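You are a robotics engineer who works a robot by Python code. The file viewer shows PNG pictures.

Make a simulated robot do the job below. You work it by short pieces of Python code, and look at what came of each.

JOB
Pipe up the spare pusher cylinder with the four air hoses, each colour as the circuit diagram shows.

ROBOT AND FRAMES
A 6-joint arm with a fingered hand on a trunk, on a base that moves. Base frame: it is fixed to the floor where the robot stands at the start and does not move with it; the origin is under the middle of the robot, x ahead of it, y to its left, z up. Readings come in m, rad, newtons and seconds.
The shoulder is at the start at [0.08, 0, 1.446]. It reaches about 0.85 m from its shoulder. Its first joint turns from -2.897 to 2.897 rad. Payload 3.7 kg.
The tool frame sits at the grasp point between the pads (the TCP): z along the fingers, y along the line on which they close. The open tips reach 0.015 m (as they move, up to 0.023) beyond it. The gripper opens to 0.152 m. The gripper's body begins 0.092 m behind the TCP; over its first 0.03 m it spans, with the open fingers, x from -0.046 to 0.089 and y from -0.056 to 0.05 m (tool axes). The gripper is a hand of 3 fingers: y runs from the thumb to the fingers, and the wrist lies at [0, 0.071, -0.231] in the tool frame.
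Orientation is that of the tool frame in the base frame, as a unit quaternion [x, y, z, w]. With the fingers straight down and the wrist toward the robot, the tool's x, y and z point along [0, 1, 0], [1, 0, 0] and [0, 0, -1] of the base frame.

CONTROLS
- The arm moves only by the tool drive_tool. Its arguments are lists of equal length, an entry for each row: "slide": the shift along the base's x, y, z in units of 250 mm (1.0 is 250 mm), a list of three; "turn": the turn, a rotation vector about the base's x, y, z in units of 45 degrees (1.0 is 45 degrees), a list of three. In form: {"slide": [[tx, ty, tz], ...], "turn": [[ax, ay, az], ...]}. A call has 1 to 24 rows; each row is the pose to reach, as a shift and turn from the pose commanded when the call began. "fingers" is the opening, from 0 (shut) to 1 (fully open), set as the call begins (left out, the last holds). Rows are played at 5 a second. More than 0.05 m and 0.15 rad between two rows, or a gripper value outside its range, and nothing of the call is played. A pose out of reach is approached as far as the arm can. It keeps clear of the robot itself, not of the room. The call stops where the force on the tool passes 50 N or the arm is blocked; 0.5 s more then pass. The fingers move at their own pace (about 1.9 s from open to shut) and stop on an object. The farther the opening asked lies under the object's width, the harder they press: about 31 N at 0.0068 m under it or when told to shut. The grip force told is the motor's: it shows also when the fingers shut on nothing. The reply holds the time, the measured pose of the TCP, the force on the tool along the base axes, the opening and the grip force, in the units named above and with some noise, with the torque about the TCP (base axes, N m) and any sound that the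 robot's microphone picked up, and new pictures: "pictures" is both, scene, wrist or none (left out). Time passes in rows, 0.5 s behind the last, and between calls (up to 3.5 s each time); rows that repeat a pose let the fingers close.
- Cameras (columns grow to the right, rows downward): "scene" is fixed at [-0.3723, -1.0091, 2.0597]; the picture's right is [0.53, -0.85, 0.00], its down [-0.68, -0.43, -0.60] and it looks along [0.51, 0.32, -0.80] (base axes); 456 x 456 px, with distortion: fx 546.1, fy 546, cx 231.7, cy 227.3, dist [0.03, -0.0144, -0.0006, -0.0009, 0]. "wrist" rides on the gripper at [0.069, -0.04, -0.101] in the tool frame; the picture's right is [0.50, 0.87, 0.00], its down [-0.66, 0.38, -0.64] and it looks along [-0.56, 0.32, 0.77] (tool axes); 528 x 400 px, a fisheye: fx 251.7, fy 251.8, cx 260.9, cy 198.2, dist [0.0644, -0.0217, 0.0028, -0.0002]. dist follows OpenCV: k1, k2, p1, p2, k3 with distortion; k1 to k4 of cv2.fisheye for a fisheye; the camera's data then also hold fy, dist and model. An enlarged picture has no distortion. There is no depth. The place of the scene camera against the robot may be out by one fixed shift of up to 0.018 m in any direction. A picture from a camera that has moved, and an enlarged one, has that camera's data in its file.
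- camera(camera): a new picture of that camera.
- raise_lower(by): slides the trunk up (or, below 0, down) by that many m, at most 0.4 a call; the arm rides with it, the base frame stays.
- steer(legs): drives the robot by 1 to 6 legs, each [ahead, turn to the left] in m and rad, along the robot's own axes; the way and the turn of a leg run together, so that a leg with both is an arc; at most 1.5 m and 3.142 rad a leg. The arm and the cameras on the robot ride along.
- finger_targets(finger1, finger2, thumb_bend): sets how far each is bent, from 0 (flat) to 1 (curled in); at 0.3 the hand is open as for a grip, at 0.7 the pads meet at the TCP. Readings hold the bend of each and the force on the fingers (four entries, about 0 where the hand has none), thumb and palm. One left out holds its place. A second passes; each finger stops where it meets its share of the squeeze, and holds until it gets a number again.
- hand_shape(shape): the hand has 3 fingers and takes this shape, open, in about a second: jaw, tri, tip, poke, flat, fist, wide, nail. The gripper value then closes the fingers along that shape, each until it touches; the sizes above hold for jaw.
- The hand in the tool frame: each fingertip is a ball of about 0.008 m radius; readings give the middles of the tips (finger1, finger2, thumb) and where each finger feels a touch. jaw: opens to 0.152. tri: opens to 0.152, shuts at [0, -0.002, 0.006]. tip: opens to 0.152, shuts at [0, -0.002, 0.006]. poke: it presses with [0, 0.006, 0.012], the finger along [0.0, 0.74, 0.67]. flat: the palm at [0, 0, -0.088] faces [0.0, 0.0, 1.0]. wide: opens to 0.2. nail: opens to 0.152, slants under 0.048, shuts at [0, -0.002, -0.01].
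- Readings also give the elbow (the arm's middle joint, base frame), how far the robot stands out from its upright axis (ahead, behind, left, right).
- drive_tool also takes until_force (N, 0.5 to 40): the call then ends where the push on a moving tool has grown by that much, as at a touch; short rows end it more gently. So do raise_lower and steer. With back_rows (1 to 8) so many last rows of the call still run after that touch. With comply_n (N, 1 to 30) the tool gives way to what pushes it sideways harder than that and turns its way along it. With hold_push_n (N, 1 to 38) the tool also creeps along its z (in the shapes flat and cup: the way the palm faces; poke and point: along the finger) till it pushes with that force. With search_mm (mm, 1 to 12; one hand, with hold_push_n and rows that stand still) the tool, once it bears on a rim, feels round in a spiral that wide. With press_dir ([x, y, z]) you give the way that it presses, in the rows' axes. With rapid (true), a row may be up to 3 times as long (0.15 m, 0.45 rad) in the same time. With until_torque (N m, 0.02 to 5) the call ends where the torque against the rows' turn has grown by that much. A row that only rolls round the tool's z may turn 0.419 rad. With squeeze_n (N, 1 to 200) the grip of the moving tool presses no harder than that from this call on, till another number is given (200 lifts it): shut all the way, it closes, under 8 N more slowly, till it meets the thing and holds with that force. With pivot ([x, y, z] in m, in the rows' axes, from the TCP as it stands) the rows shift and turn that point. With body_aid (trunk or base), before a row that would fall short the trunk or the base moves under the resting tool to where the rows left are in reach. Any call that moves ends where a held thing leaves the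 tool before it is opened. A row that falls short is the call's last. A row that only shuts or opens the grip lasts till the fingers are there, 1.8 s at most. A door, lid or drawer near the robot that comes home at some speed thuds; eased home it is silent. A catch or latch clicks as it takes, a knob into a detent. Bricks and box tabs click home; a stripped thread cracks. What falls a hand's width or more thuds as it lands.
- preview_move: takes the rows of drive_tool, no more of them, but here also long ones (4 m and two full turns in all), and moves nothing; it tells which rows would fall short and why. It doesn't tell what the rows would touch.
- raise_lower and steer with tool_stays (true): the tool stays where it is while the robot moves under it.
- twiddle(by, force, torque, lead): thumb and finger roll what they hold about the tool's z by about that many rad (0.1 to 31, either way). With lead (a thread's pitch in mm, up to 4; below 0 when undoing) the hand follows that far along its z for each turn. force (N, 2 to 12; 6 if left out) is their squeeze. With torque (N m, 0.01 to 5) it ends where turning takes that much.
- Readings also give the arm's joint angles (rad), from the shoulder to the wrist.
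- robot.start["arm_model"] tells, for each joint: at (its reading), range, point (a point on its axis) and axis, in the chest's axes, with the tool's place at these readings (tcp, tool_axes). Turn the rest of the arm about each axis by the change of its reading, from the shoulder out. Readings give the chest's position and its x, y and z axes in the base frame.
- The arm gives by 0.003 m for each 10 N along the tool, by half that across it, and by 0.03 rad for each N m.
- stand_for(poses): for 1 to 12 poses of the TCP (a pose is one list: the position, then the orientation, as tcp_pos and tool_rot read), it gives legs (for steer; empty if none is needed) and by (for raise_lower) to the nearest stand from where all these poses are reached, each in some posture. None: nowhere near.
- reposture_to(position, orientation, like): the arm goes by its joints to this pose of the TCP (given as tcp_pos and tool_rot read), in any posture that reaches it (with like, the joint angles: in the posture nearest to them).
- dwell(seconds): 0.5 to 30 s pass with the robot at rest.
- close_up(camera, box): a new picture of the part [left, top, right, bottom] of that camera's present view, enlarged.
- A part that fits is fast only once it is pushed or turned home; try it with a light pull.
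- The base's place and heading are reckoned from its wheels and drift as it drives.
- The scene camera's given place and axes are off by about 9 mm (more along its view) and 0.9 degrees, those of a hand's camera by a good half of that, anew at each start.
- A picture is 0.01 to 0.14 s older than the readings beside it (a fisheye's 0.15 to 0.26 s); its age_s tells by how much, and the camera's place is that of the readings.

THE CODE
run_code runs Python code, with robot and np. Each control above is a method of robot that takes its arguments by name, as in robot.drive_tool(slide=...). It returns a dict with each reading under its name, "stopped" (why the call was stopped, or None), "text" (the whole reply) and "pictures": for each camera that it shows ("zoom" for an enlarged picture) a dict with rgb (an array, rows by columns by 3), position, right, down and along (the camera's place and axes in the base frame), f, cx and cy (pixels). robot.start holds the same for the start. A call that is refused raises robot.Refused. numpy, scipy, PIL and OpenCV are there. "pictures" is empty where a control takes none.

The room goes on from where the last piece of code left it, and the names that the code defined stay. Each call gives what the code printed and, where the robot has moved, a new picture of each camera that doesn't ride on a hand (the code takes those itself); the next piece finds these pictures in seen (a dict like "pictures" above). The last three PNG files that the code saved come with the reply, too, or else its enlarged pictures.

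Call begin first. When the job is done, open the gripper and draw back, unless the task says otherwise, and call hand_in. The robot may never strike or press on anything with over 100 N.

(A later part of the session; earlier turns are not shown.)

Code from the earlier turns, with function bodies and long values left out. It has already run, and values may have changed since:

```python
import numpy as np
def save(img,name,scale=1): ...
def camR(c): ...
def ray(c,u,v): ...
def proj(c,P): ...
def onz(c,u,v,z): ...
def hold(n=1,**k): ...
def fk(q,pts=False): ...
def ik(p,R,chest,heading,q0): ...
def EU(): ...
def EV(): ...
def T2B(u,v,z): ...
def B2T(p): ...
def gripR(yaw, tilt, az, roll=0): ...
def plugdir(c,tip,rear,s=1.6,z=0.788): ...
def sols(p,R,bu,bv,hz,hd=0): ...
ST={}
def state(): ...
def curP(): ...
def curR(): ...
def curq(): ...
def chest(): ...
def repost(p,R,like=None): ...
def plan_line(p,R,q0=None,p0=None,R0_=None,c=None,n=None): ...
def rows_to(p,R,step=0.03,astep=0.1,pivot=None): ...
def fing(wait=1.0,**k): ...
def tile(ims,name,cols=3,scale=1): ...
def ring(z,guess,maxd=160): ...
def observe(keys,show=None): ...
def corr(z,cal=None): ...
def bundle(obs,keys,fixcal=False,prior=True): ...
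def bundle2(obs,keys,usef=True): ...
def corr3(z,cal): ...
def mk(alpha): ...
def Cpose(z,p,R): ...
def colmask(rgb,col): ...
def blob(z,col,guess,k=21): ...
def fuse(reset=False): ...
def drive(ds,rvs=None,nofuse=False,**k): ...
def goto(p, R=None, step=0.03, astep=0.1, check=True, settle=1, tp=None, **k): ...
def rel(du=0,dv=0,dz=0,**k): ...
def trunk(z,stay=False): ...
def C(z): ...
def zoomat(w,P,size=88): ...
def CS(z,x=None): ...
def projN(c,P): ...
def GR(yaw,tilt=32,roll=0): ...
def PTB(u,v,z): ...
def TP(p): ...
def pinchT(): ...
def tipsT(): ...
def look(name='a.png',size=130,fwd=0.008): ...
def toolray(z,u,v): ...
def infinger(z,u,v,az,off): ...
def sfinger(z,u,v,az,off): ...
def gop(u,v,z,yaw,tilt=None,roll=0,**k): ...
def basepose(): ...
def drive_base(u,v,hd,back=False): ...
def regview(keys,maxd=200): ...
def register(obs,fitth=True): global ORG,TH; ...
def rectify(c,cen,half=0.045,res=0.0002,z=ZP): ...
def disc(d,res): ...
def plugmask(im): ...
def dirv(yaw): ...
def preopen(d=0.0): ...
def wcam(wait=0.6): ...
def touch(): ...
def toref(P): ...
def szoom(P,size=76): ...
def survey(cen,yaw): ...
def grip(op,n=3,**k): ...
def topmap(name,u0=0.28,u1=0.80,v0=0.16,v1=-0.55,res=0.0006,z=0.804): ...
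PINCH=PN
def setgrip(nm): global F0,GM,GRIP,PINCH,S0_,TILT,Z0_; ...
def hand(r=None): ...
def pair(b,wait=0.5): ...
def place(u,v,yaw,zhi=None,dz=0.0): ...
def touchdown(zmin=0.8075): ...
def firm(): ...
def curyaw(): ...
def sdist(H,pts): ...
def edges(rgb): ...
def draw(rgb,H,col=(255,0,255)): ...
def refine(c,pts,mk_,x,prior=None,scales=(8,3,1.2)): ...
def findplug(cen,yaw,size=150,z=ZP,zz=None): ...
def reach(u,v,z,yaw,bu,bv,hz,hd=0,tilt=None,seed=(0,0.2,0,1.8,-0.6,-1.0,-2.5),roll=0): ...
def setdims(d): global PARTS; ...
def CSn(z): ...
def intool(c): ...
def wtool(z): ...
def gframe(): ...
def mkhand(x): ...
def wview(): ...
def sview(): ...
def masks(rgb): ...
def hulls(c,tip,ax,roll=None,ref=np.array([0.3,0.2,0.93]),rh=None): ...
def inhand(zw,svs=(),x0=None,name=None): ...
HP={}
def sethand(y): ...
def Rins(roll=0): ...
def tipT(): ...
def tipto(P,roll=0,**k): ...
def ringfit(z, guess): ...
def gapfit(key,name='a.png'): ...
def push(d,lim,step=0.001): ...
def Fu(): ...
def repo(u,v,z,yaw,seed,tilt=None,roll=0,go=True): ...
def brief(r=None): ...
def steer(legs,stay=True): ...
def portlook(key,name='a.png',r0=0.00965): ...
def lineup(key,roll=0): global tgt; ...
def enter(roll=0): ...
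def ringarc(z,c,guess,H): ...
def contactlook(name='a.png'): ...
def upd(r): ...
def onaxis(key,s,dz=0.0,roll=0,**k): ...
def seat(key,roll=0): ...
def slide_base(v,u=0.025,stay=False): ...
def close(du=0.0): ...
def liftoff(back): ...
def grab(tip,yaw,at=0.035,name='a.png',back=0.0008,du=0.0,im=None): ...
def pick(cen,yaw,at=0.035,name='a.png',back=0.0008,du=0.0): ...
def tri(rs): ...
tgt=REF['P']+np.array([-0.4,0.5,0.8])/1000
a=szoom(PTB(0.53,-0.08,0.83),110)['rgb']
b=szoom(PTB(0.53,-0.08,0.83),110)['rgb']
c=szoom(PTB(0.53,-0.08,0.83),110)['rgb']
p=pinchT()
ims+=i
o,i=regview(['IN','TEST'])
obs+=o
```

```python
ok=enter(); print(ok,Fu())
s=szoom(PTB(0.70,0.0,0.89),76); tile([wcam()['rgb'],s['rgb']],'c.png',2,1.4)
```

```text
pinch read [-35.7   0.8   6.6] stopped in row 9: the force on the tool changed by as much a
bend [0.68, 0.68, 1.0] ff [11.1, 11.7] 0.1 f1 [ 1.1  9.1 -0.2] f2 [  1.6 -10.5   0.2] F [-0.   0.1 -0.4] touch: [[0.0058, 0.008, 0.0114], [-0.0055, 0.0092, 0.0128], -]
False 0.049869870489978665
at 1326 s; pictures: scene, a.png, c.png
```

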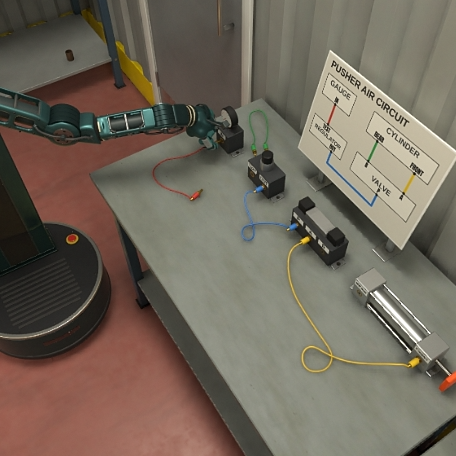

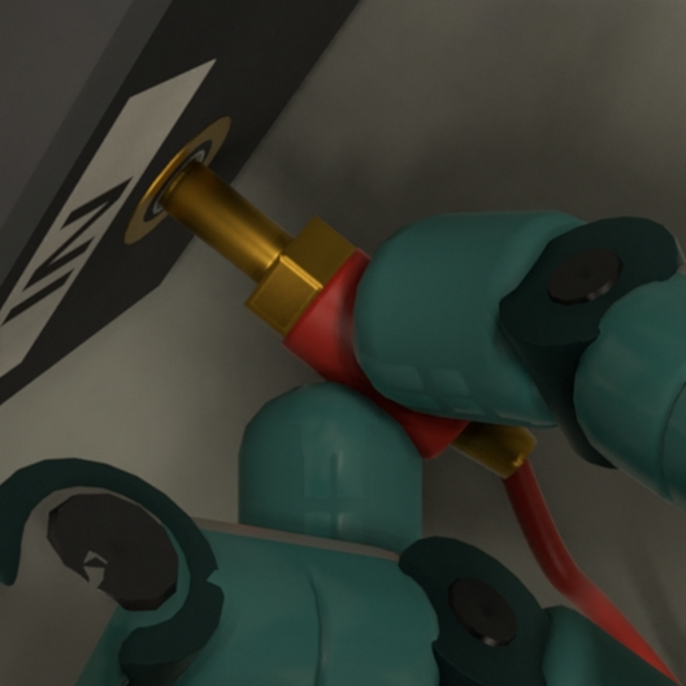

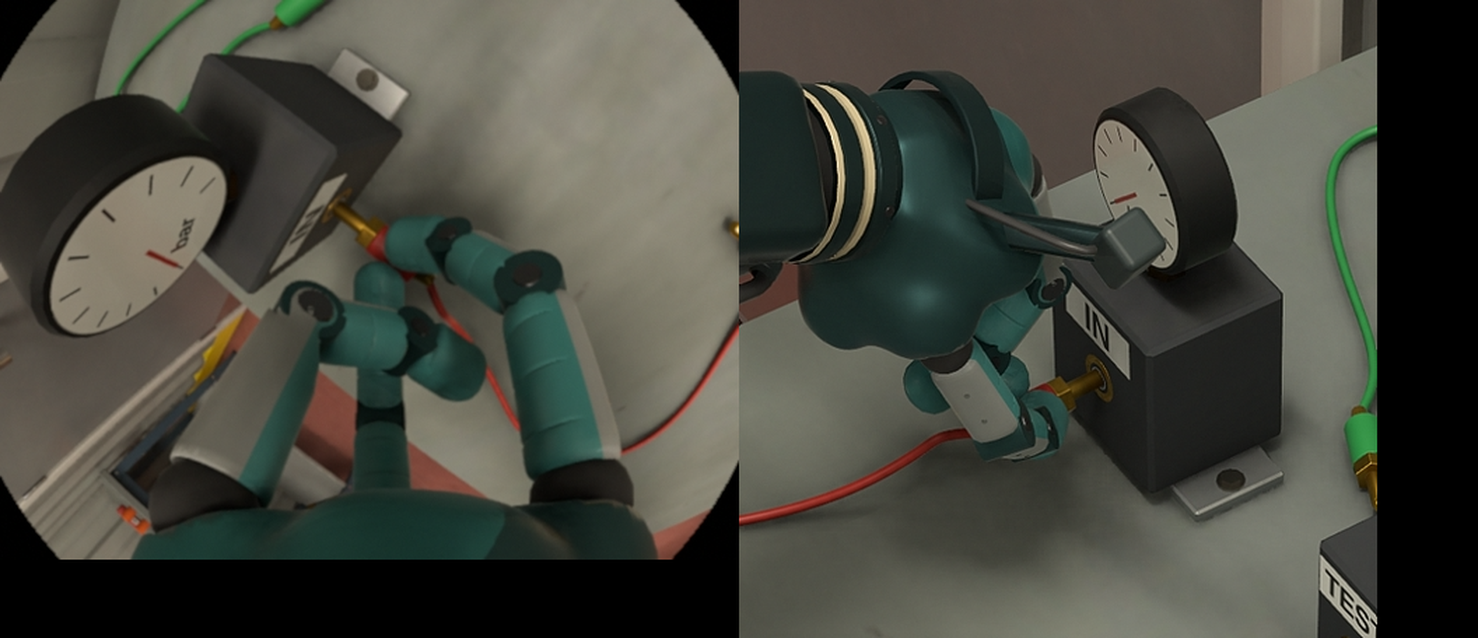

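```python
for i in range(5):
    r=push(0.003,7)
    d=(TP(curP()+curR()@PINCH)-tgt)[0]
    if Fu()<-7 or d>-0.0275 or ST['finger forces'][2]>0 and False: break
print(ST['finger forces'],Fu())
s=szoom(PTB(0.70,0.0,0.87),60); z=look('a.png',130); tile([z['rgb'],s['rgb']],'c.png',2,1.4)
```

```text
pinch read [-31.    0.9   6.5] 
bend [0.69, 0.68, 1.0] ff [10.5, 10.3] 0.0 f1 [ 2.   9.7 -0.1] f2 [  1.6 -10.5   0.2] F [-0.4 -0.4 -0.4] touch: [[0.0059, 0.0079, 0.0108], [-0.0057, 0.0084, 0.0129], -]
pinch read [-30.6   0.6   6.9] 
bend [0.69, 0.68, 1.0] ff [9.9, 10.0] 0.1 f1 [ 3.6  9.5 -0.8] f2 [  1.6 -10.5   0.2] F [-3.3 -0.5 -0.2] touch: [[0.0055, 0.0076, 0.011], [-0.0056, 0.0096, 0.0147], -]
pinch read [-27.6   0.3   6.6] 
bend [0.69, 0.68, 1.0] ff [10.2, 10.1] 0.0 f1 [ 3.8  9.5 -0.9] f2 [  1.6 -10.5   0.2] F [-3.2 -0.4  0.1] touch: [[0.0062, 0.0076, 0.0128], [-0.0062, 0.0084, 0.0133], -]
pinch read [-27.    0.6   6.5] 
bend [0.69, 0.68, 1.0] ff [9.6, 9.9] 0.1 f1 [ 3.8  9.5 -0.9] f2 [  1.6 -10.5   0.2] F [-4.9  0.3  0.2] touch: [[0.0054, 0.0079, 0.012], [-0.0057, 0.0082, 0.0147], -]
[9.6, 9.9, 0.0, 0.0, 0.1, 0.0] -4.925832237830772
at 1333 s; pictures: scene, a.png, c.png
```

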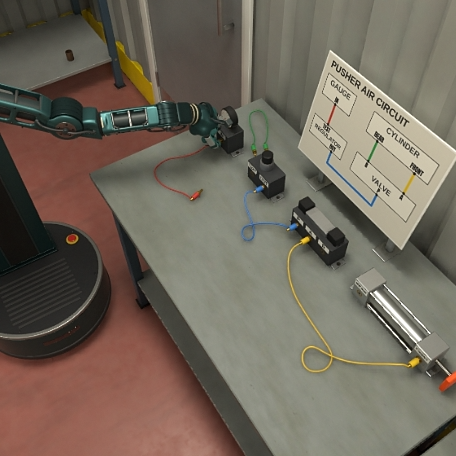

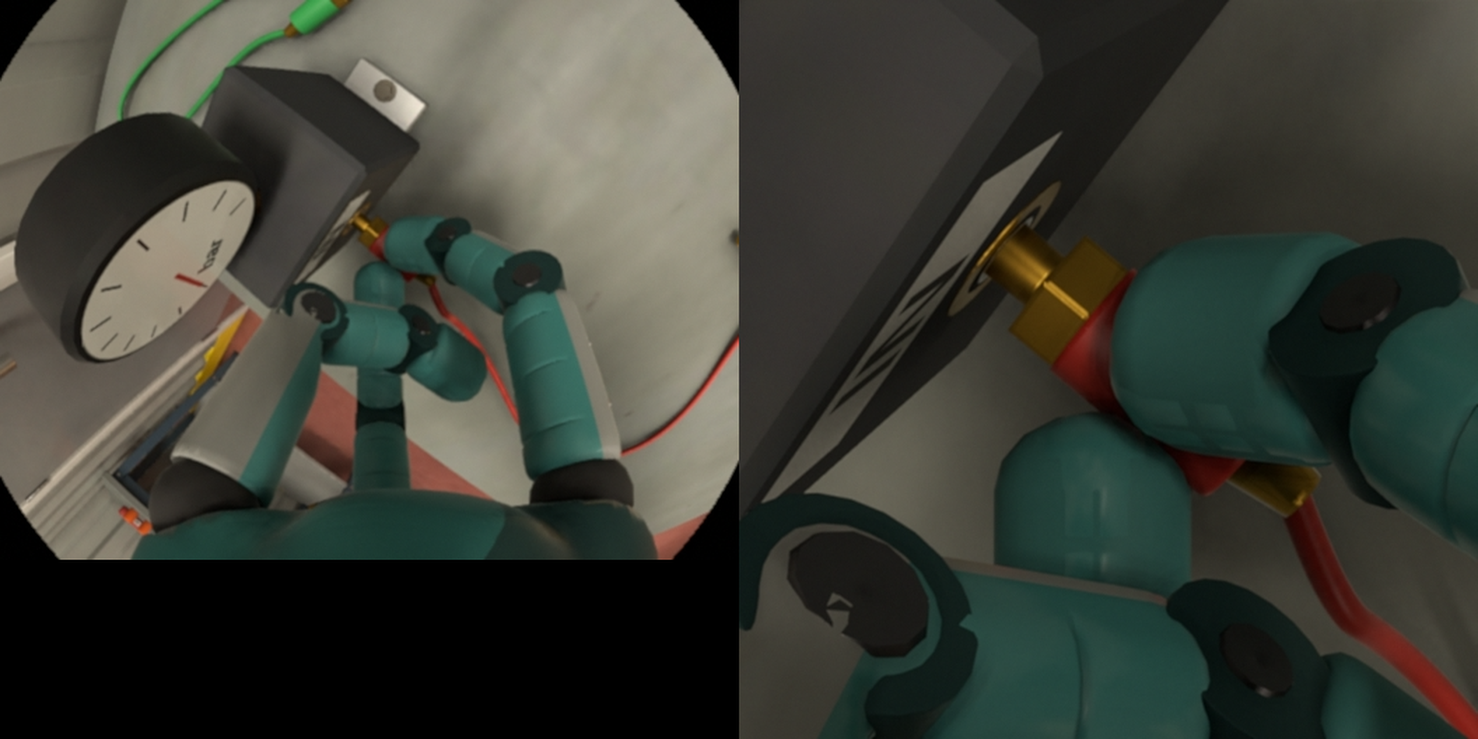

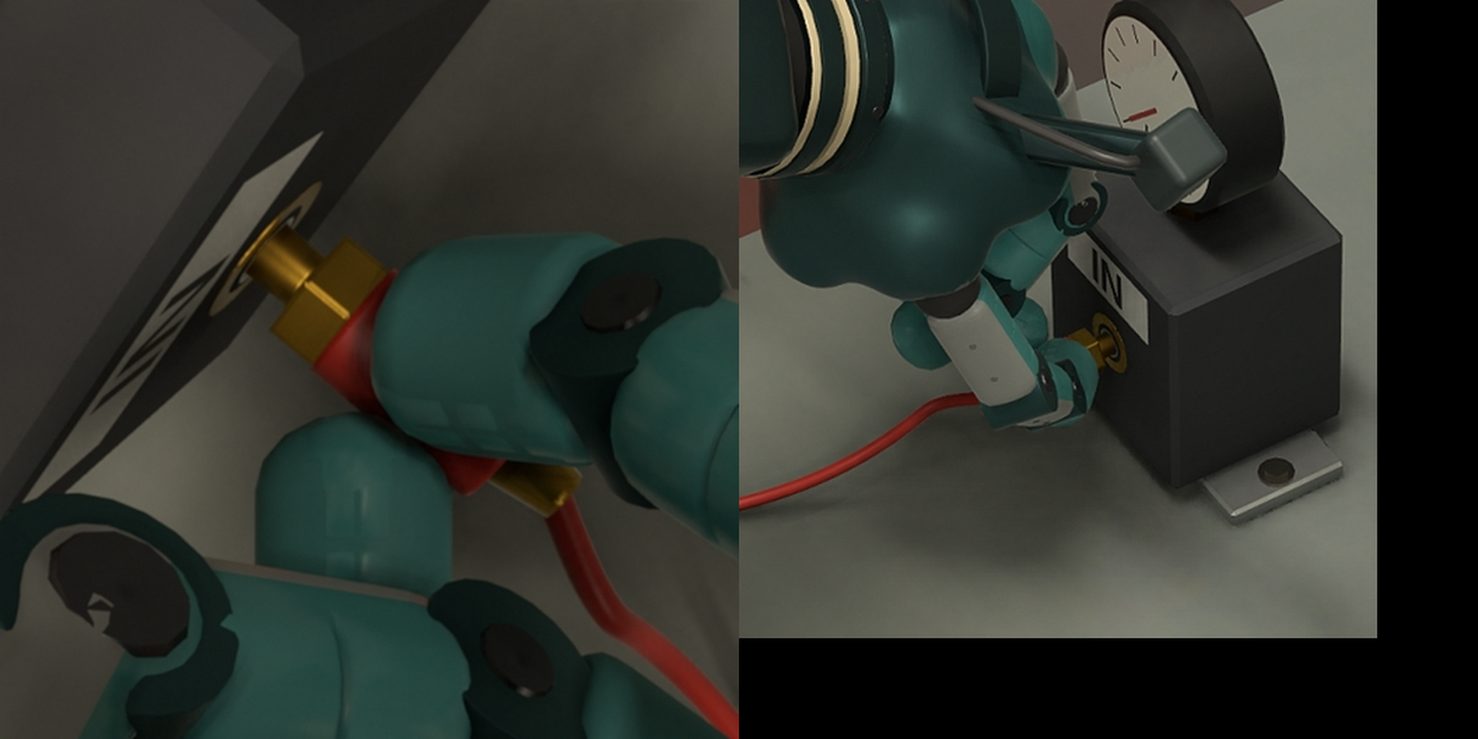

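```python
push(0.001,7)
snap=seat('IN'); print('snap',snap)
```

```text
pinch read [-26.5   0.8   6. ] 
bend [0.69, 0.68, 1.0] ff [10.0, 9.9] 0.1 f1 [ 3.8  9.5 -0.9] f2 [  1.6 -10.5   0.2] F [-6.2 -0.4  0.5] touch: [[0.0065, 0.0076, 0.0121], [-0.0055, 0.0085, 0.0151], -]
bend [0.61, 0.61, 1.0] ff [0.0, 0.0] 0.0 f1 [-4.6 22.1 -0.5] f2 [ -5.3 -21.4  -0.3] F [ 0.1  0.1 -0.1] None
gap 4.4 mm [ 0.5  0.  -0.2  0.9] 348
bend [0.7, 0.68, 1.0] ff [9.4, 5.8] 0.1 f1 [ 2.8  7.4 -0.5] f2 [  2.1 -10.5   0.7] F [-1.9 -0.3  0.4] touch: [[0.0016, 0.0036, 0.0071], [-0.0032, 0.0051, 0.0077], -]
pinch read [-45.   -0.7  -0.6] 
bend [0.7, 0.68, 1.0] ff [9.7, 6.2] 0.0 f1 [ 2.8  7.4 -0.5] f2 [ 2.8 -8.9  0.6] F [-7.2 -0.  -0.1] touch: [[0.0025, 0.0053, 0.0073], [-0.0043, 0.0046, 0.008], -]
pinch read [-41.9   0.6   0.3] 
bend [0.69, 0.69, 1.0] ff [9.4, 7.1] 0.0 f1 [ 2.8  7.4 -0.5] f2 [ 2.4 -9.   0.3] F [-11.7   0.5   0.5] touch: [[0.0033, 0.0049, 0.0062], [-0.0025, 0.0053, 0.0064], -]
   >>> heard: snap
pinch read [-38.3   1.3  -2.1] 
bend [0.69, 0.69, 1.0] ff [9.4, 6.9] 0.0 f1 [ 3.3  9.1 -0.6] f2 [ 2.4 -9.   0.3] F [-10.1   0.5   0.2] touch: [[0.0031, 0.0055, 0.0069], [-0.0029, 0.0048, 0.007], -]
pinch read [-37.9  -0.6  -1.7] 
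bend [0.69, 0.69, 1.0] ff [9.5, 7.4] 0.1 f1 [ 3.3  9.1 -0.6] f2 [ 2.4 -9.   0.3] F [-10.3   1.   -0.1] touch: [[0.0028, 0.0041, 0.0068], [-0.0033, 0.005, 0.0066], -]
pull 4.3 N
gap -0.4 mm [ 0.1 -0.   1.   1. ] 280
snap True
at 1360 s; pictures: scene, b.png, a.png, c.png
```

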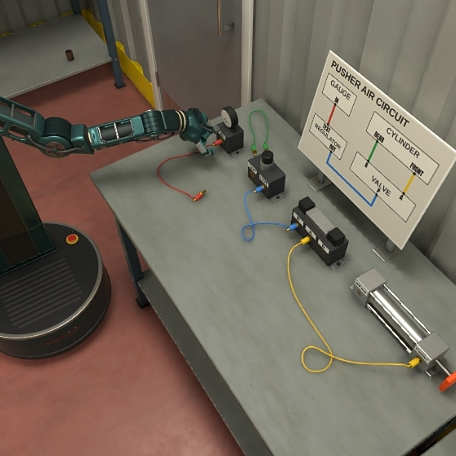

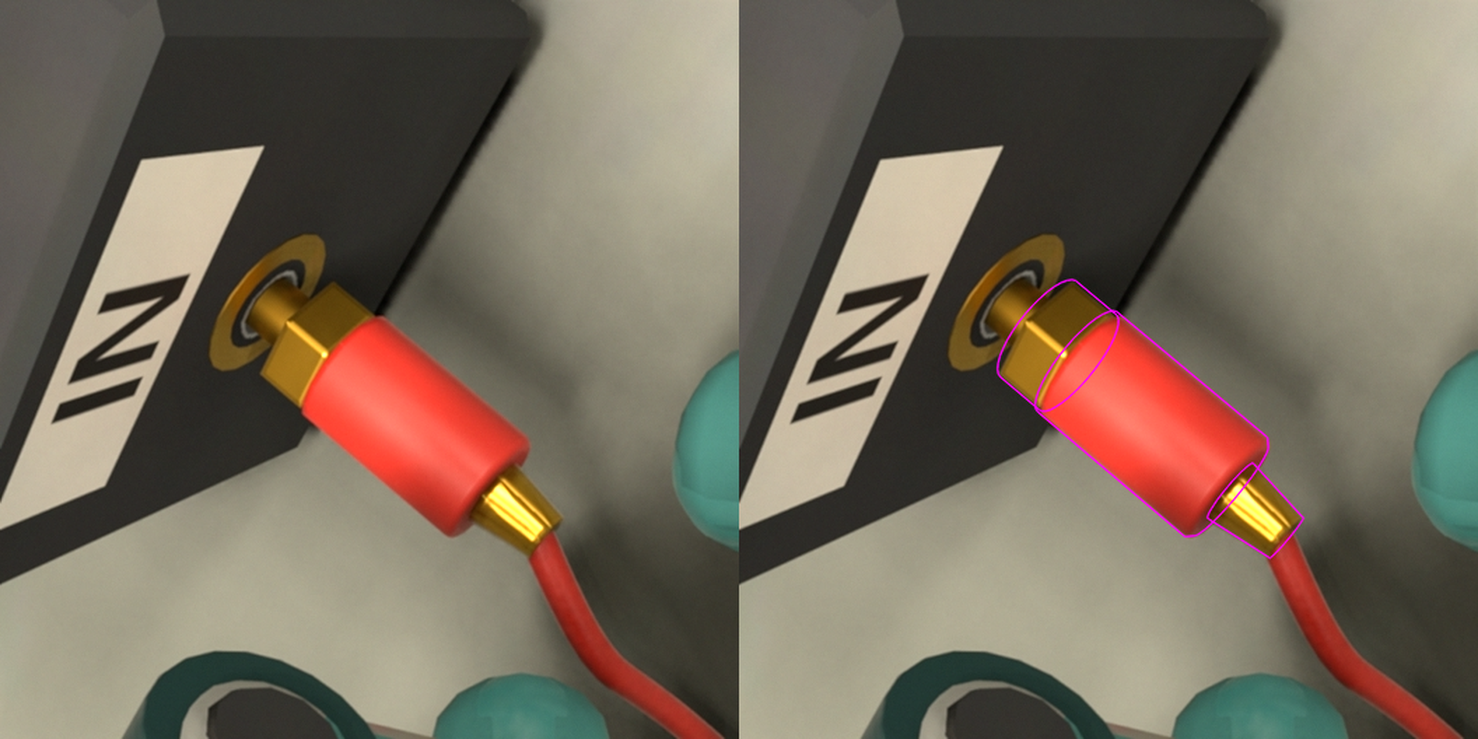

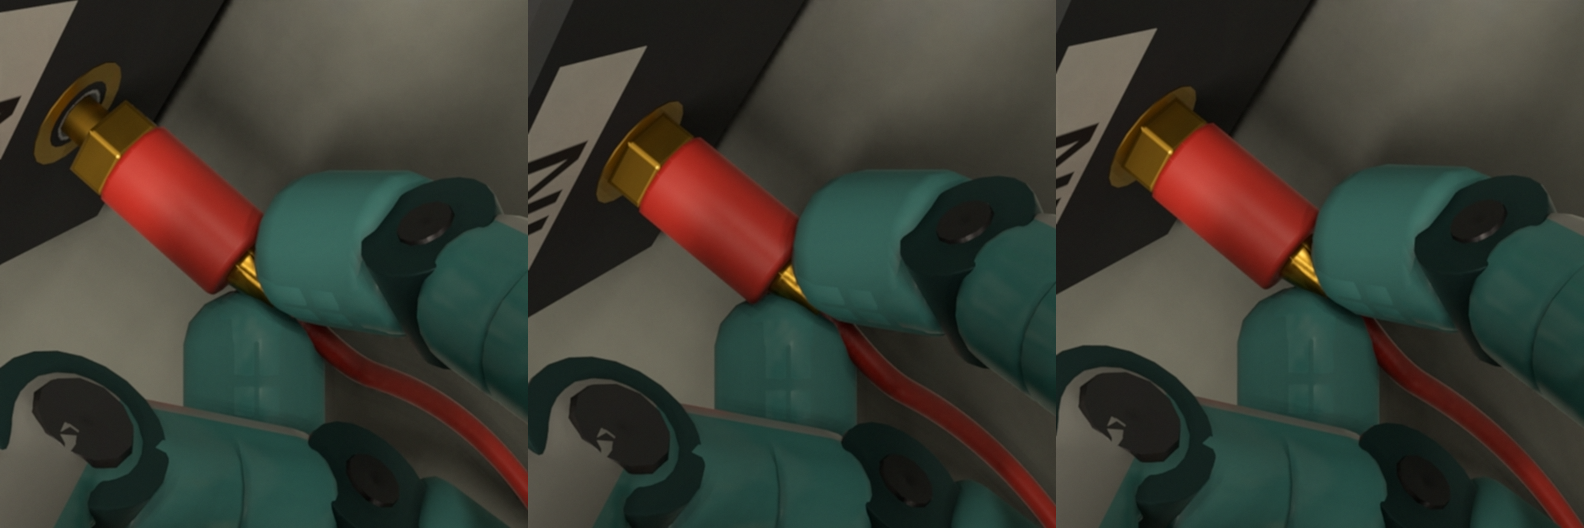

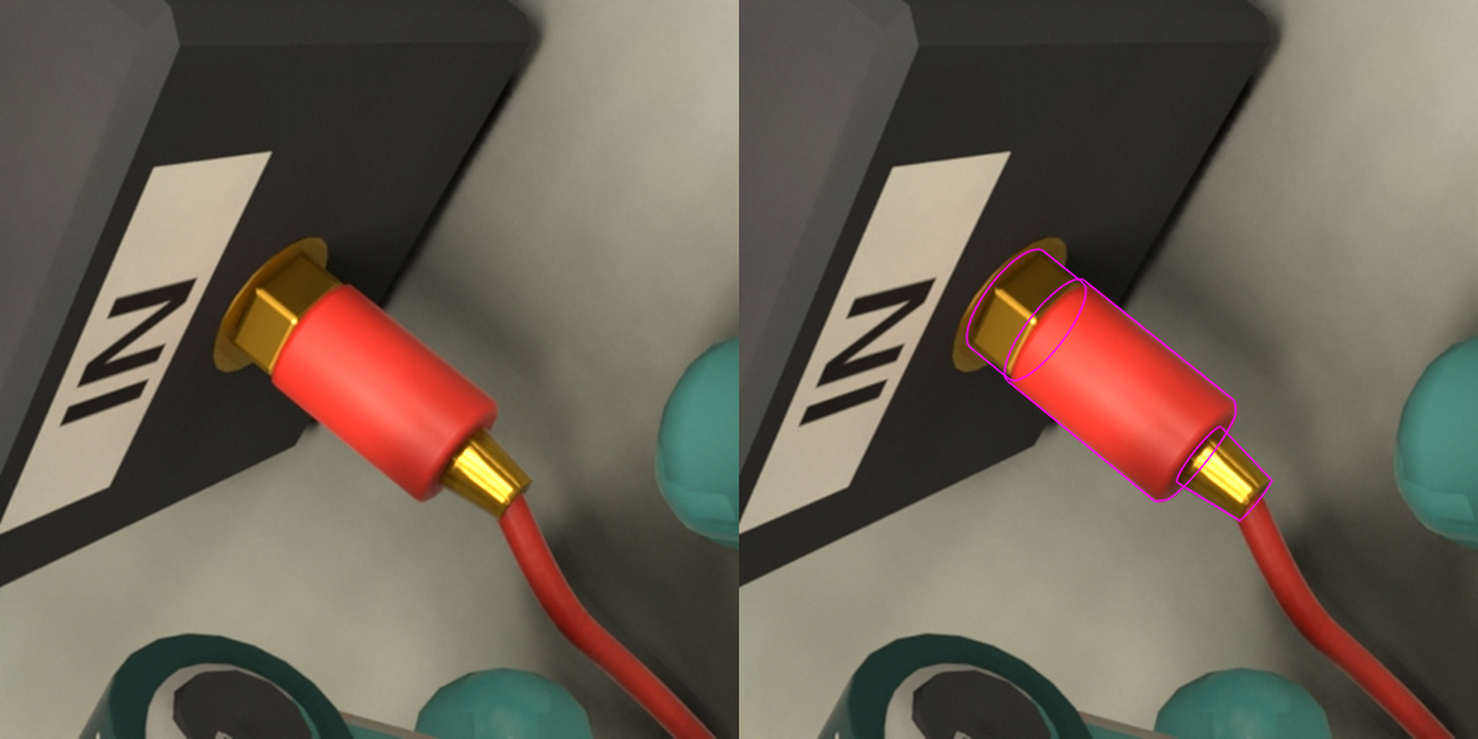

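```python
rel(dz=0.04,du=-0.015,step=0.01); gop(0.58,0.0,0.95,5,step=0.015); trunk(1.245)
slide_base(0.14,0.028)
obs=[];ims=[]
gop(0.60,-0.12,0.92,-3,step=0.015); o,i=regview(['TEST'],110); obs+=o; ims+=i
gop(0.61,-0.17,0.89,0,step=0.015); o,i=regview(['TEST'],110); obs+=o; ims+=i
gop(0.58,-0.29,0.94,-15,step=0.015); o,i=regview(['TEST'],110); obs+=o; ims+=i
print([k for k,_ in obs]); tile(ims,'b.png',3,1.0); brief()
topmap('a.png',0.36,0.98,0.14,-0.35,0.0008)
```

```text
t 1366.9 pinch [ 0.5835 -0.1522  0.9635] F [-0.1  0.4  0.3] q [-1.023, 0.634, 0.0, 1.67, 0.654, -1.237, 2.637] stop None chestz 1.2427
base [  0.03    0.146 -90.408]
['TEST', 'TEST', 'TEST']
t 1373.4 pinch [ 0.5799 -0.2901  0.9399] F [-0.1  0.3 -0. ] q [-0.892, 0.719, 0.0, 1.393, 0.49, -0.976, 2.697] stop None chestz 1.2413
at 1373 s; pictures: scene, b.png, a.png
```

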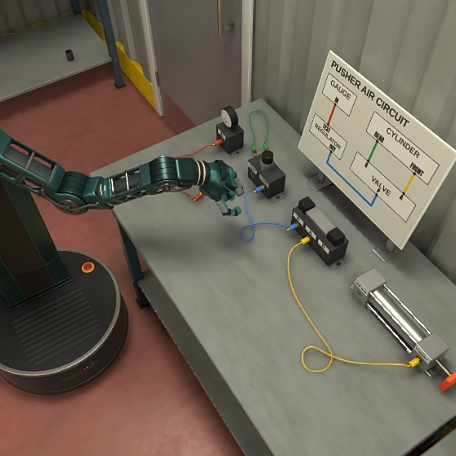

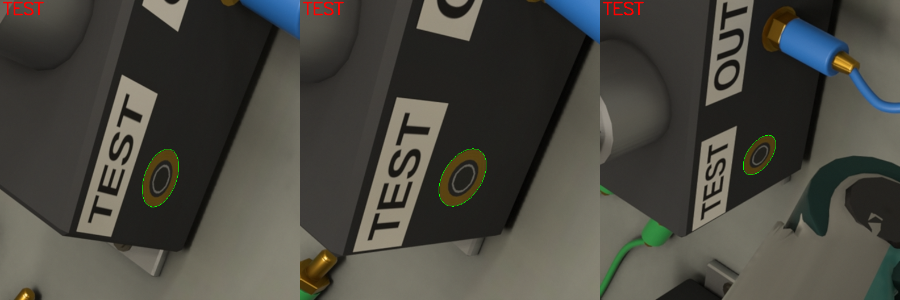

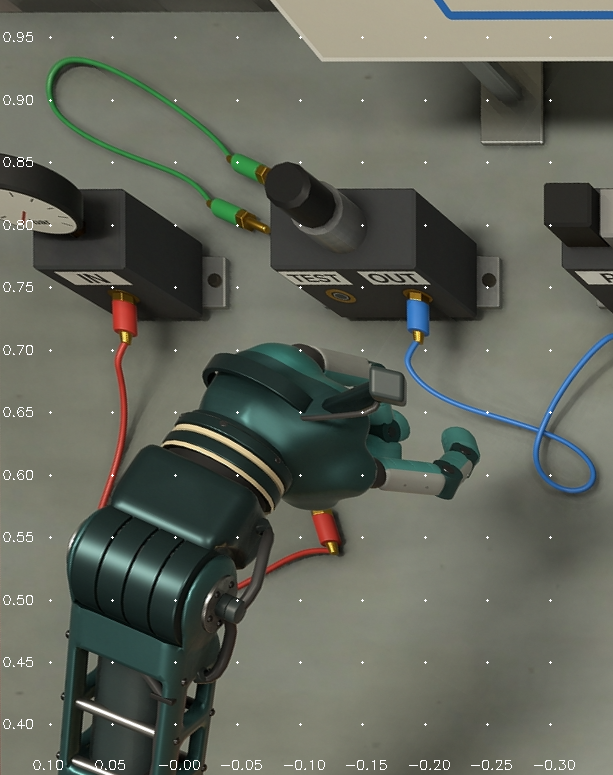

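```python
register(obs,fitth=False)
gop(0.54,-0.14,0.92,20,step=0.015)
pair(0.61)
tip,yaw,im=survey(np.array([0.564,-0.118]),22); save(im,'a.png'); brief()
```

```text
registered [-0.0007  0.0024  0.    ] res [('TEST', 0.4), ('TEST', 0.4), ('TEST', 0.5)] base [  0.031   0.143 -90.408]
plug tip [ 588.3 -114.4] yaw 16.8 score 2218 inliers 238
t 1379.4 pinch [ 0.5381 -0.1282  0.8448] F [-0.  -0.5  0.5] q [-0.942, 0.436, 0.0, 1.534, 1.007, -1.244, 2.169] stop None chestz 1.2413
at 1379 s; pictures: scene, a.png
```

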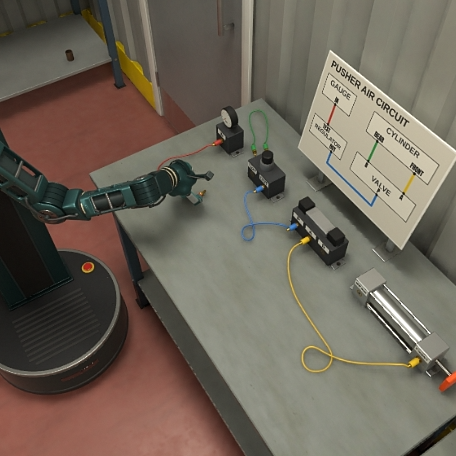

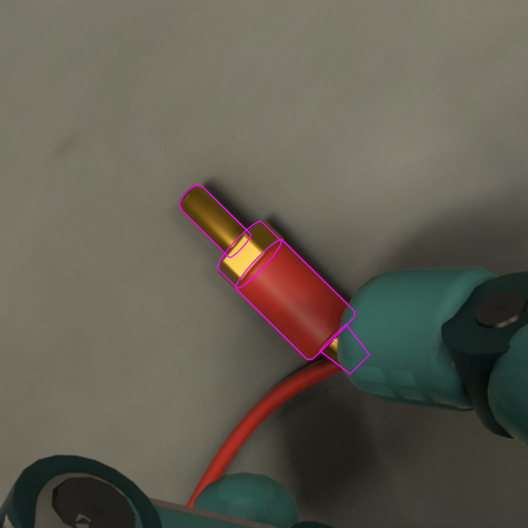

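```python
ok=grab(tip,yaw,0.033,'a.png',im=im); brief()
if ok:
    rel(dz=0.02,step=0.006); firm(); zw=wview(); y=inhand(zw,name='b.png'); sethand(y)
```

```text
bend [0.63, 0.63, 0.99] ff [2.4, 0.8] 0.0 f1 [-3.  17.6  0.6] f2 [ -3.7 -18.7  -0.5] F [0.1 0.2 2.7] touch: [[0.0154, 0.0139, 0.0164], [-0.0151, 0.0151, 0.0159], -]
down at [ 0.5566 -0.124   0.81  ]
bend [0.63, 0.63, 0.99] ff [0.0, 0.2] 0.1 f1 [-2.9 18.8 -0.6] f2 [ -2.4 -18.5  -0.1] F [0.4 0.2 0.4] None
bend [0.67, 0.66, 1.0] ff [1.2, 1.0] 0.0 f1 [ 0.2 13.  -0.5] f2 [ -0.3 -14.4  -1. ] F [-0.   0.5 -0.2] touch: [[0.0063, 0.0087, 0.0071], [-0.0078, 0.0101, 0.0069], -]
bend [0.67, 0.66, 1.0] ff [3.2, 3.2] 0.0 f1 [ 1.1 11.6  1.5] f2 [  0.1 -14.4   1.2] F [-0.2  0.1  0.9] touch: [[0.0059, 0.0082, 0.0086], [-0.0077, 0.0093, 0.009], -]
bend [0.66, 0.66, 1.0] ff [2.7, 2.7] 0.0 f1 [ 1.1 11.6  1.5] f2 [  0.1 -14.4   1.2] F [ 0.6 -0.1 -0.5] touch: [[0.0061, 0.0084, 0.0091], [-0.0077, 0.0089, 0.0086], -]
held True
t 1398.0 pinch [ 0.5564 -0.1252  0.8201] F [-0.2  0.1 -0.4] q [-0.993, 0.428, 0.0, 1.459, 0.956, -1.091, 2.169] stop None chestz 1.2415
bend [0.67, 0.67, 1.0] ff [11.8, 12.1] 0.0 f1 [ 2.  11.1  0.2] f2 [  0.9 -11.9   0.9] F [ 0.2 -0.1 -0.2] touch: [[0.0063, 0.0073, 0.0078], [-0.0069, 0.0078, 0.0084], -]
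in hand: tip fwd 35.2 right -0.6 up -4.3  yaw(right) -0.9 pitch(up) -0.4 [-0.06 -0.02 12.21 -0.07] [412]
at 1403 s; pictures: scene, a.png, b.png
```

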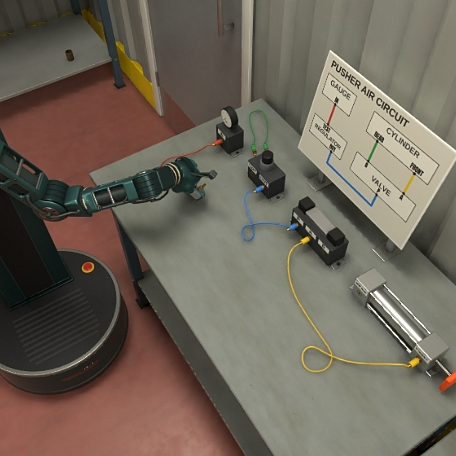

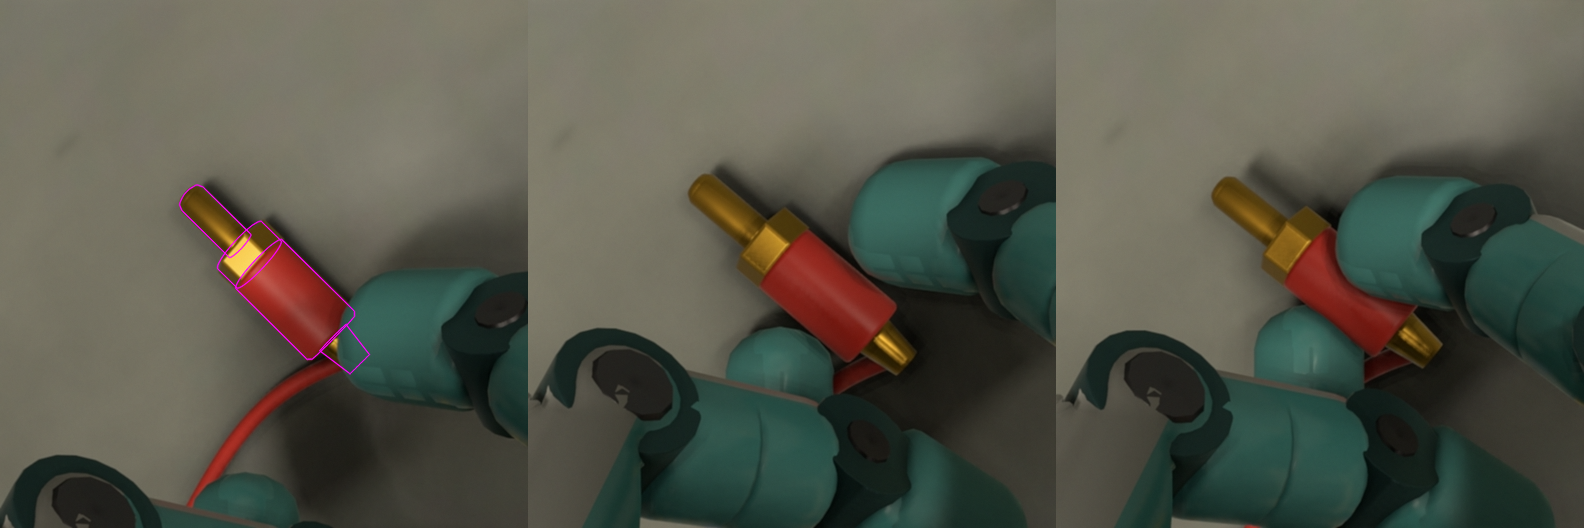

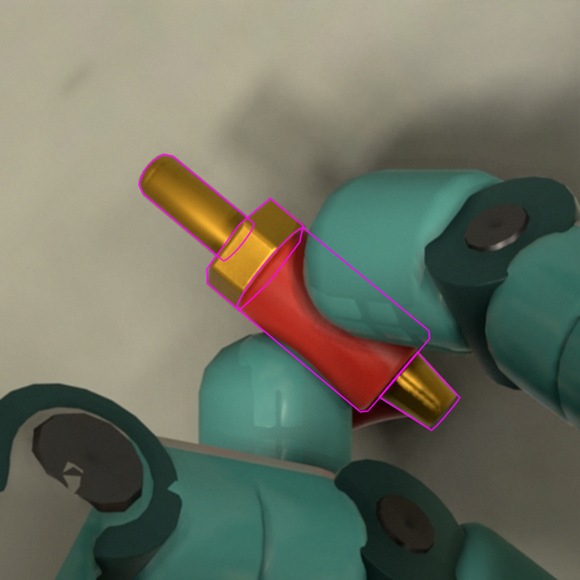

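```python
gop(0.62,-0.155,0.87,2,step=0.008); brief()
lineup('TEST')
w=wcam(); s=szoom(PTB(0.69,-0.18,0.85),76); tile([w['rgb'],s['rgb']],'c.png',2,1.4)
```

```text
t 1405.4 pinch [ 0.6202 -0.1547  0.8702] F [ 0.3 -0.  -0.4] q [-1.084, 0.583, 0.0, 1.377, 0.648, -0.895, 2.508] stop None chestz 1.2414
in hand: tip fwd 35.5 right -1.2 up -5.4  yaw(right) -1.2 pitch(up) -0.7 [-0.06 -0.02 12.77 -0.07] [440]
port by plane [ 0.  -1.   2.6] r 9.43 | by height [1.4 0.5 0. ] | by size [ 1.5  0.6 -0.2]
port by plane [ 0.  -0.9  4. ] r 9.39 | by height [1.8 1.4 0. ] | by size [1.5 1.  0.6]
t 1411.0 pinch [ 0.6765 -0.1599  0.8445] F [0.2 0.3 0.2] q [-1.136, 0.738, 0.0, 0.974, 0.716, -0.635, 2.388] stop None chestz 1.2418
tgt-ref [1.6 1.1 0.5]
at 1412 s; pictures: scene, b.png, a.png, c.png
```

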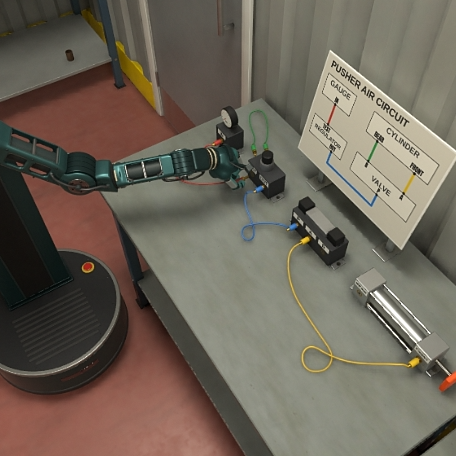

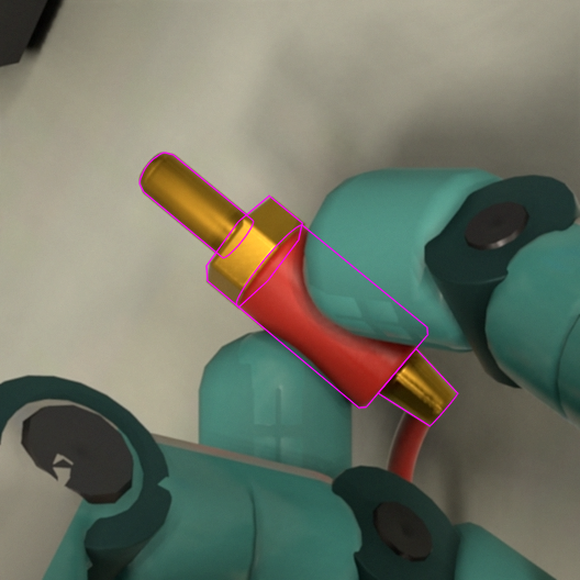

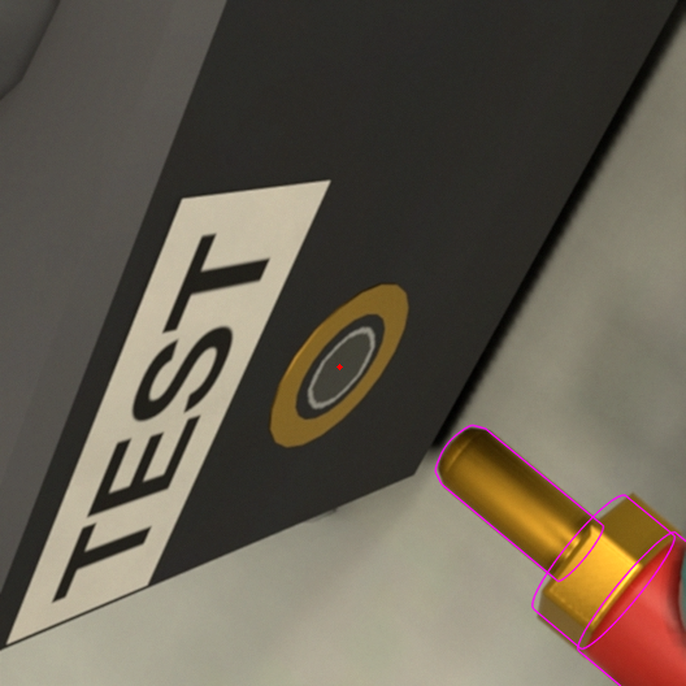

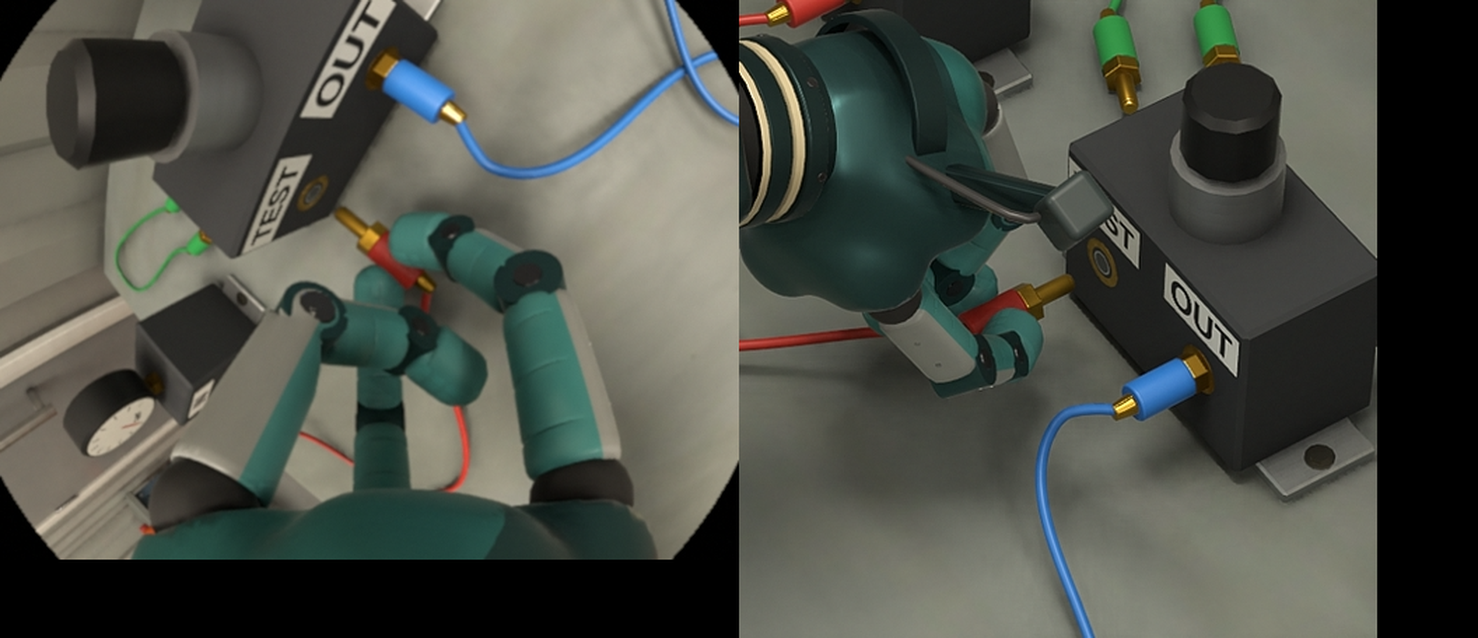

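```python
def feed(key):
    ok=enter()
    want=-(HP['y'][0]-11.0)/1000
    for i in range(6):
        d=np.mean([(TP(curP()+curR()@PINCH)-tgt)[0] for _ in range(4) if state() is None or True])
        if Fu()<-6.8 or d>want-0.0008: break
        push(min(0.003,want-d+0.0015),7)
    print('depth about %.1f mm'%(HP['y'][0]+d*1000),Fu()); look('a.png',130)
feed('TEST')
```

```text
pinch read [-29.4  -0.6   4.1] 
bend [0.68, 0.67, 1.0] ff [11.3, 11.7] 0.1 f1 [ 2.  11.1  0.2] f2 [  0.9 -11.9   0.9] F [-4.9  0.2  0.5] touch: [[0.0059, 0.0078, 0.0079], [-0.0069, 0.0079, 0.0075], -]
pinch read [-24.1  -0.9   5.4] 
bend [0.68, 0.67, 1.0] ff [11.0, 11.7] 0.0 f1 [ 2.  11.1  0.2] f2 [  0.9 -11.9   0.9] F [-6.8 -0.2 -0.1] touch: [[0.0065, 0.0089, 0.0078], [-0.0067, 0.0078, 0.0077], -]
depth about 11.4 mm -5.885883792084673
at 1423 s; pictures: scene, a.png
```

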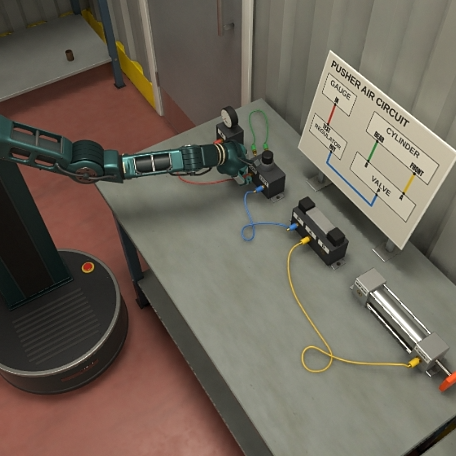

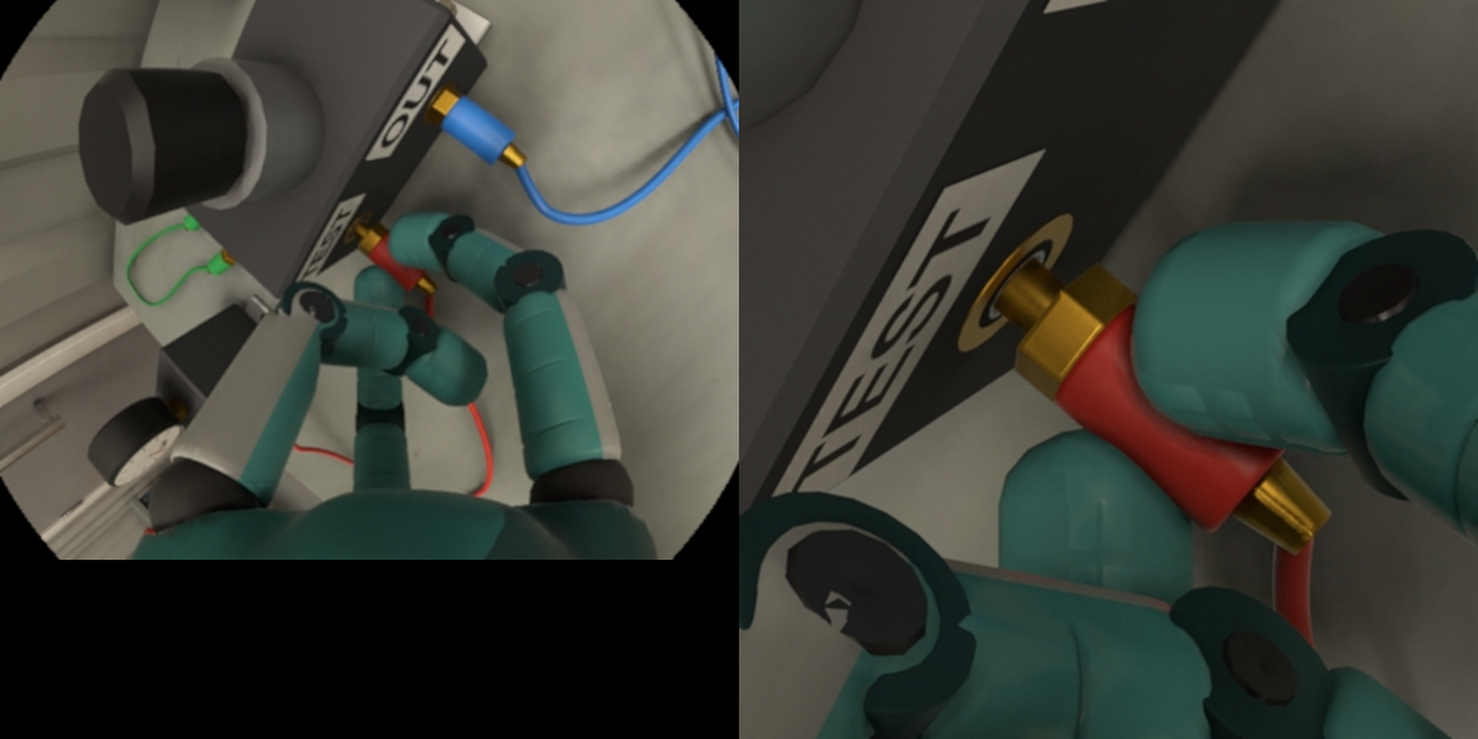

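```python
snap=seat('TEST'); print('snap',snap)
```

```text
bend [0.61, 0.61, 1.0] ff [0.0, 0.0] 0.0 f1 [-4.9 22.5 -0.6] f2 [ -5.2 -21.1   0. ] F [-0.   0.2 -0. ] None
gap 6.0 mm [-0.1 -0.1 -0.7 -0.1] 347
bend [0.69, 0.69, 1.0] ff [8.2, 8.3] 0.1 f1 [3.5 9.7 0.8] f2 [ 3.  -8.8  1.4] F [-2.2 -0.2  0.5] touch: [[0.0035, 0.0041, 0.0078], [-0.0032, 0.0043, 0.0068], -]
pinch read [-45.   -1.4  -0.3] 
bend [0.69, 0.69, 1.0] ff [8.7, 8.8] 0.0 f1 [3.5 9.7 0.8] f2 [ 3.6 -7.   0.7] F [-7.4 -0.1  0.2] touch: [[0.0031, 0.0045, 0.0066], [-0.0037, 0.0042, 0.007], -]
pinch read [-43.7  -1.    0.2] 
bend [0.68, 0.69, 1.0] ff [8.5, 9.0] 0.0 f1 [3.5 9.7 0.8] f2 [ 3.6 -7.   0.7] F [-10.7   0.4   0.4] touch: [[0.0043, 0.0056, 0.0069], [-0.0031, 0.0036, 0.0068], -]
pinch read [-41.7  -0.2  -0.2] 
bend [0.68, 0.69, 1.0] ff [8.5, 9.0] 0.0 f1 [ 2.  10.4  1.6] f2 [ 3.6 -7.   0.7] F [-13.    0.    0.2] touch: [[0.0041, 0.0045, 0.0066], [-0.0028, 0.0035, 0.007], -]
   >>> heard: snap
pinch read [-37.4  -0.2  -0.4] 
bend [0.68, 0.69, 1.0] ff [8.3, 8.8] 0.0 f1 [ 2.  10.4  1.6] f2 [ 3.6 -7.   0.7] F [-11.3   0.6  -0.2] touch: [[0.0046, 0.0051, 0.0064], [-0.0038, 0.0035, 0.0077], -]
pinch read [-37.1  -1.    1. ] 
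bend [0.68, 0.68, 1.0] ff [6.2, 6.3] 0.1 f1 [2.4 9.6 1.7] f2 [  2.8 -10.4   1.3] F [-14.3   0.6   0.1] touch: [[0.0056, 0.0021, 0.0085], [-0.0052, 0.0026, 0.009], -]
pull 4.9 N
gap 0.2 mm [-0.6 -0.3 -0.2  0.1] 284
snap True
at 1451 s; pictures: scene, b.png, a.png, c.png
```

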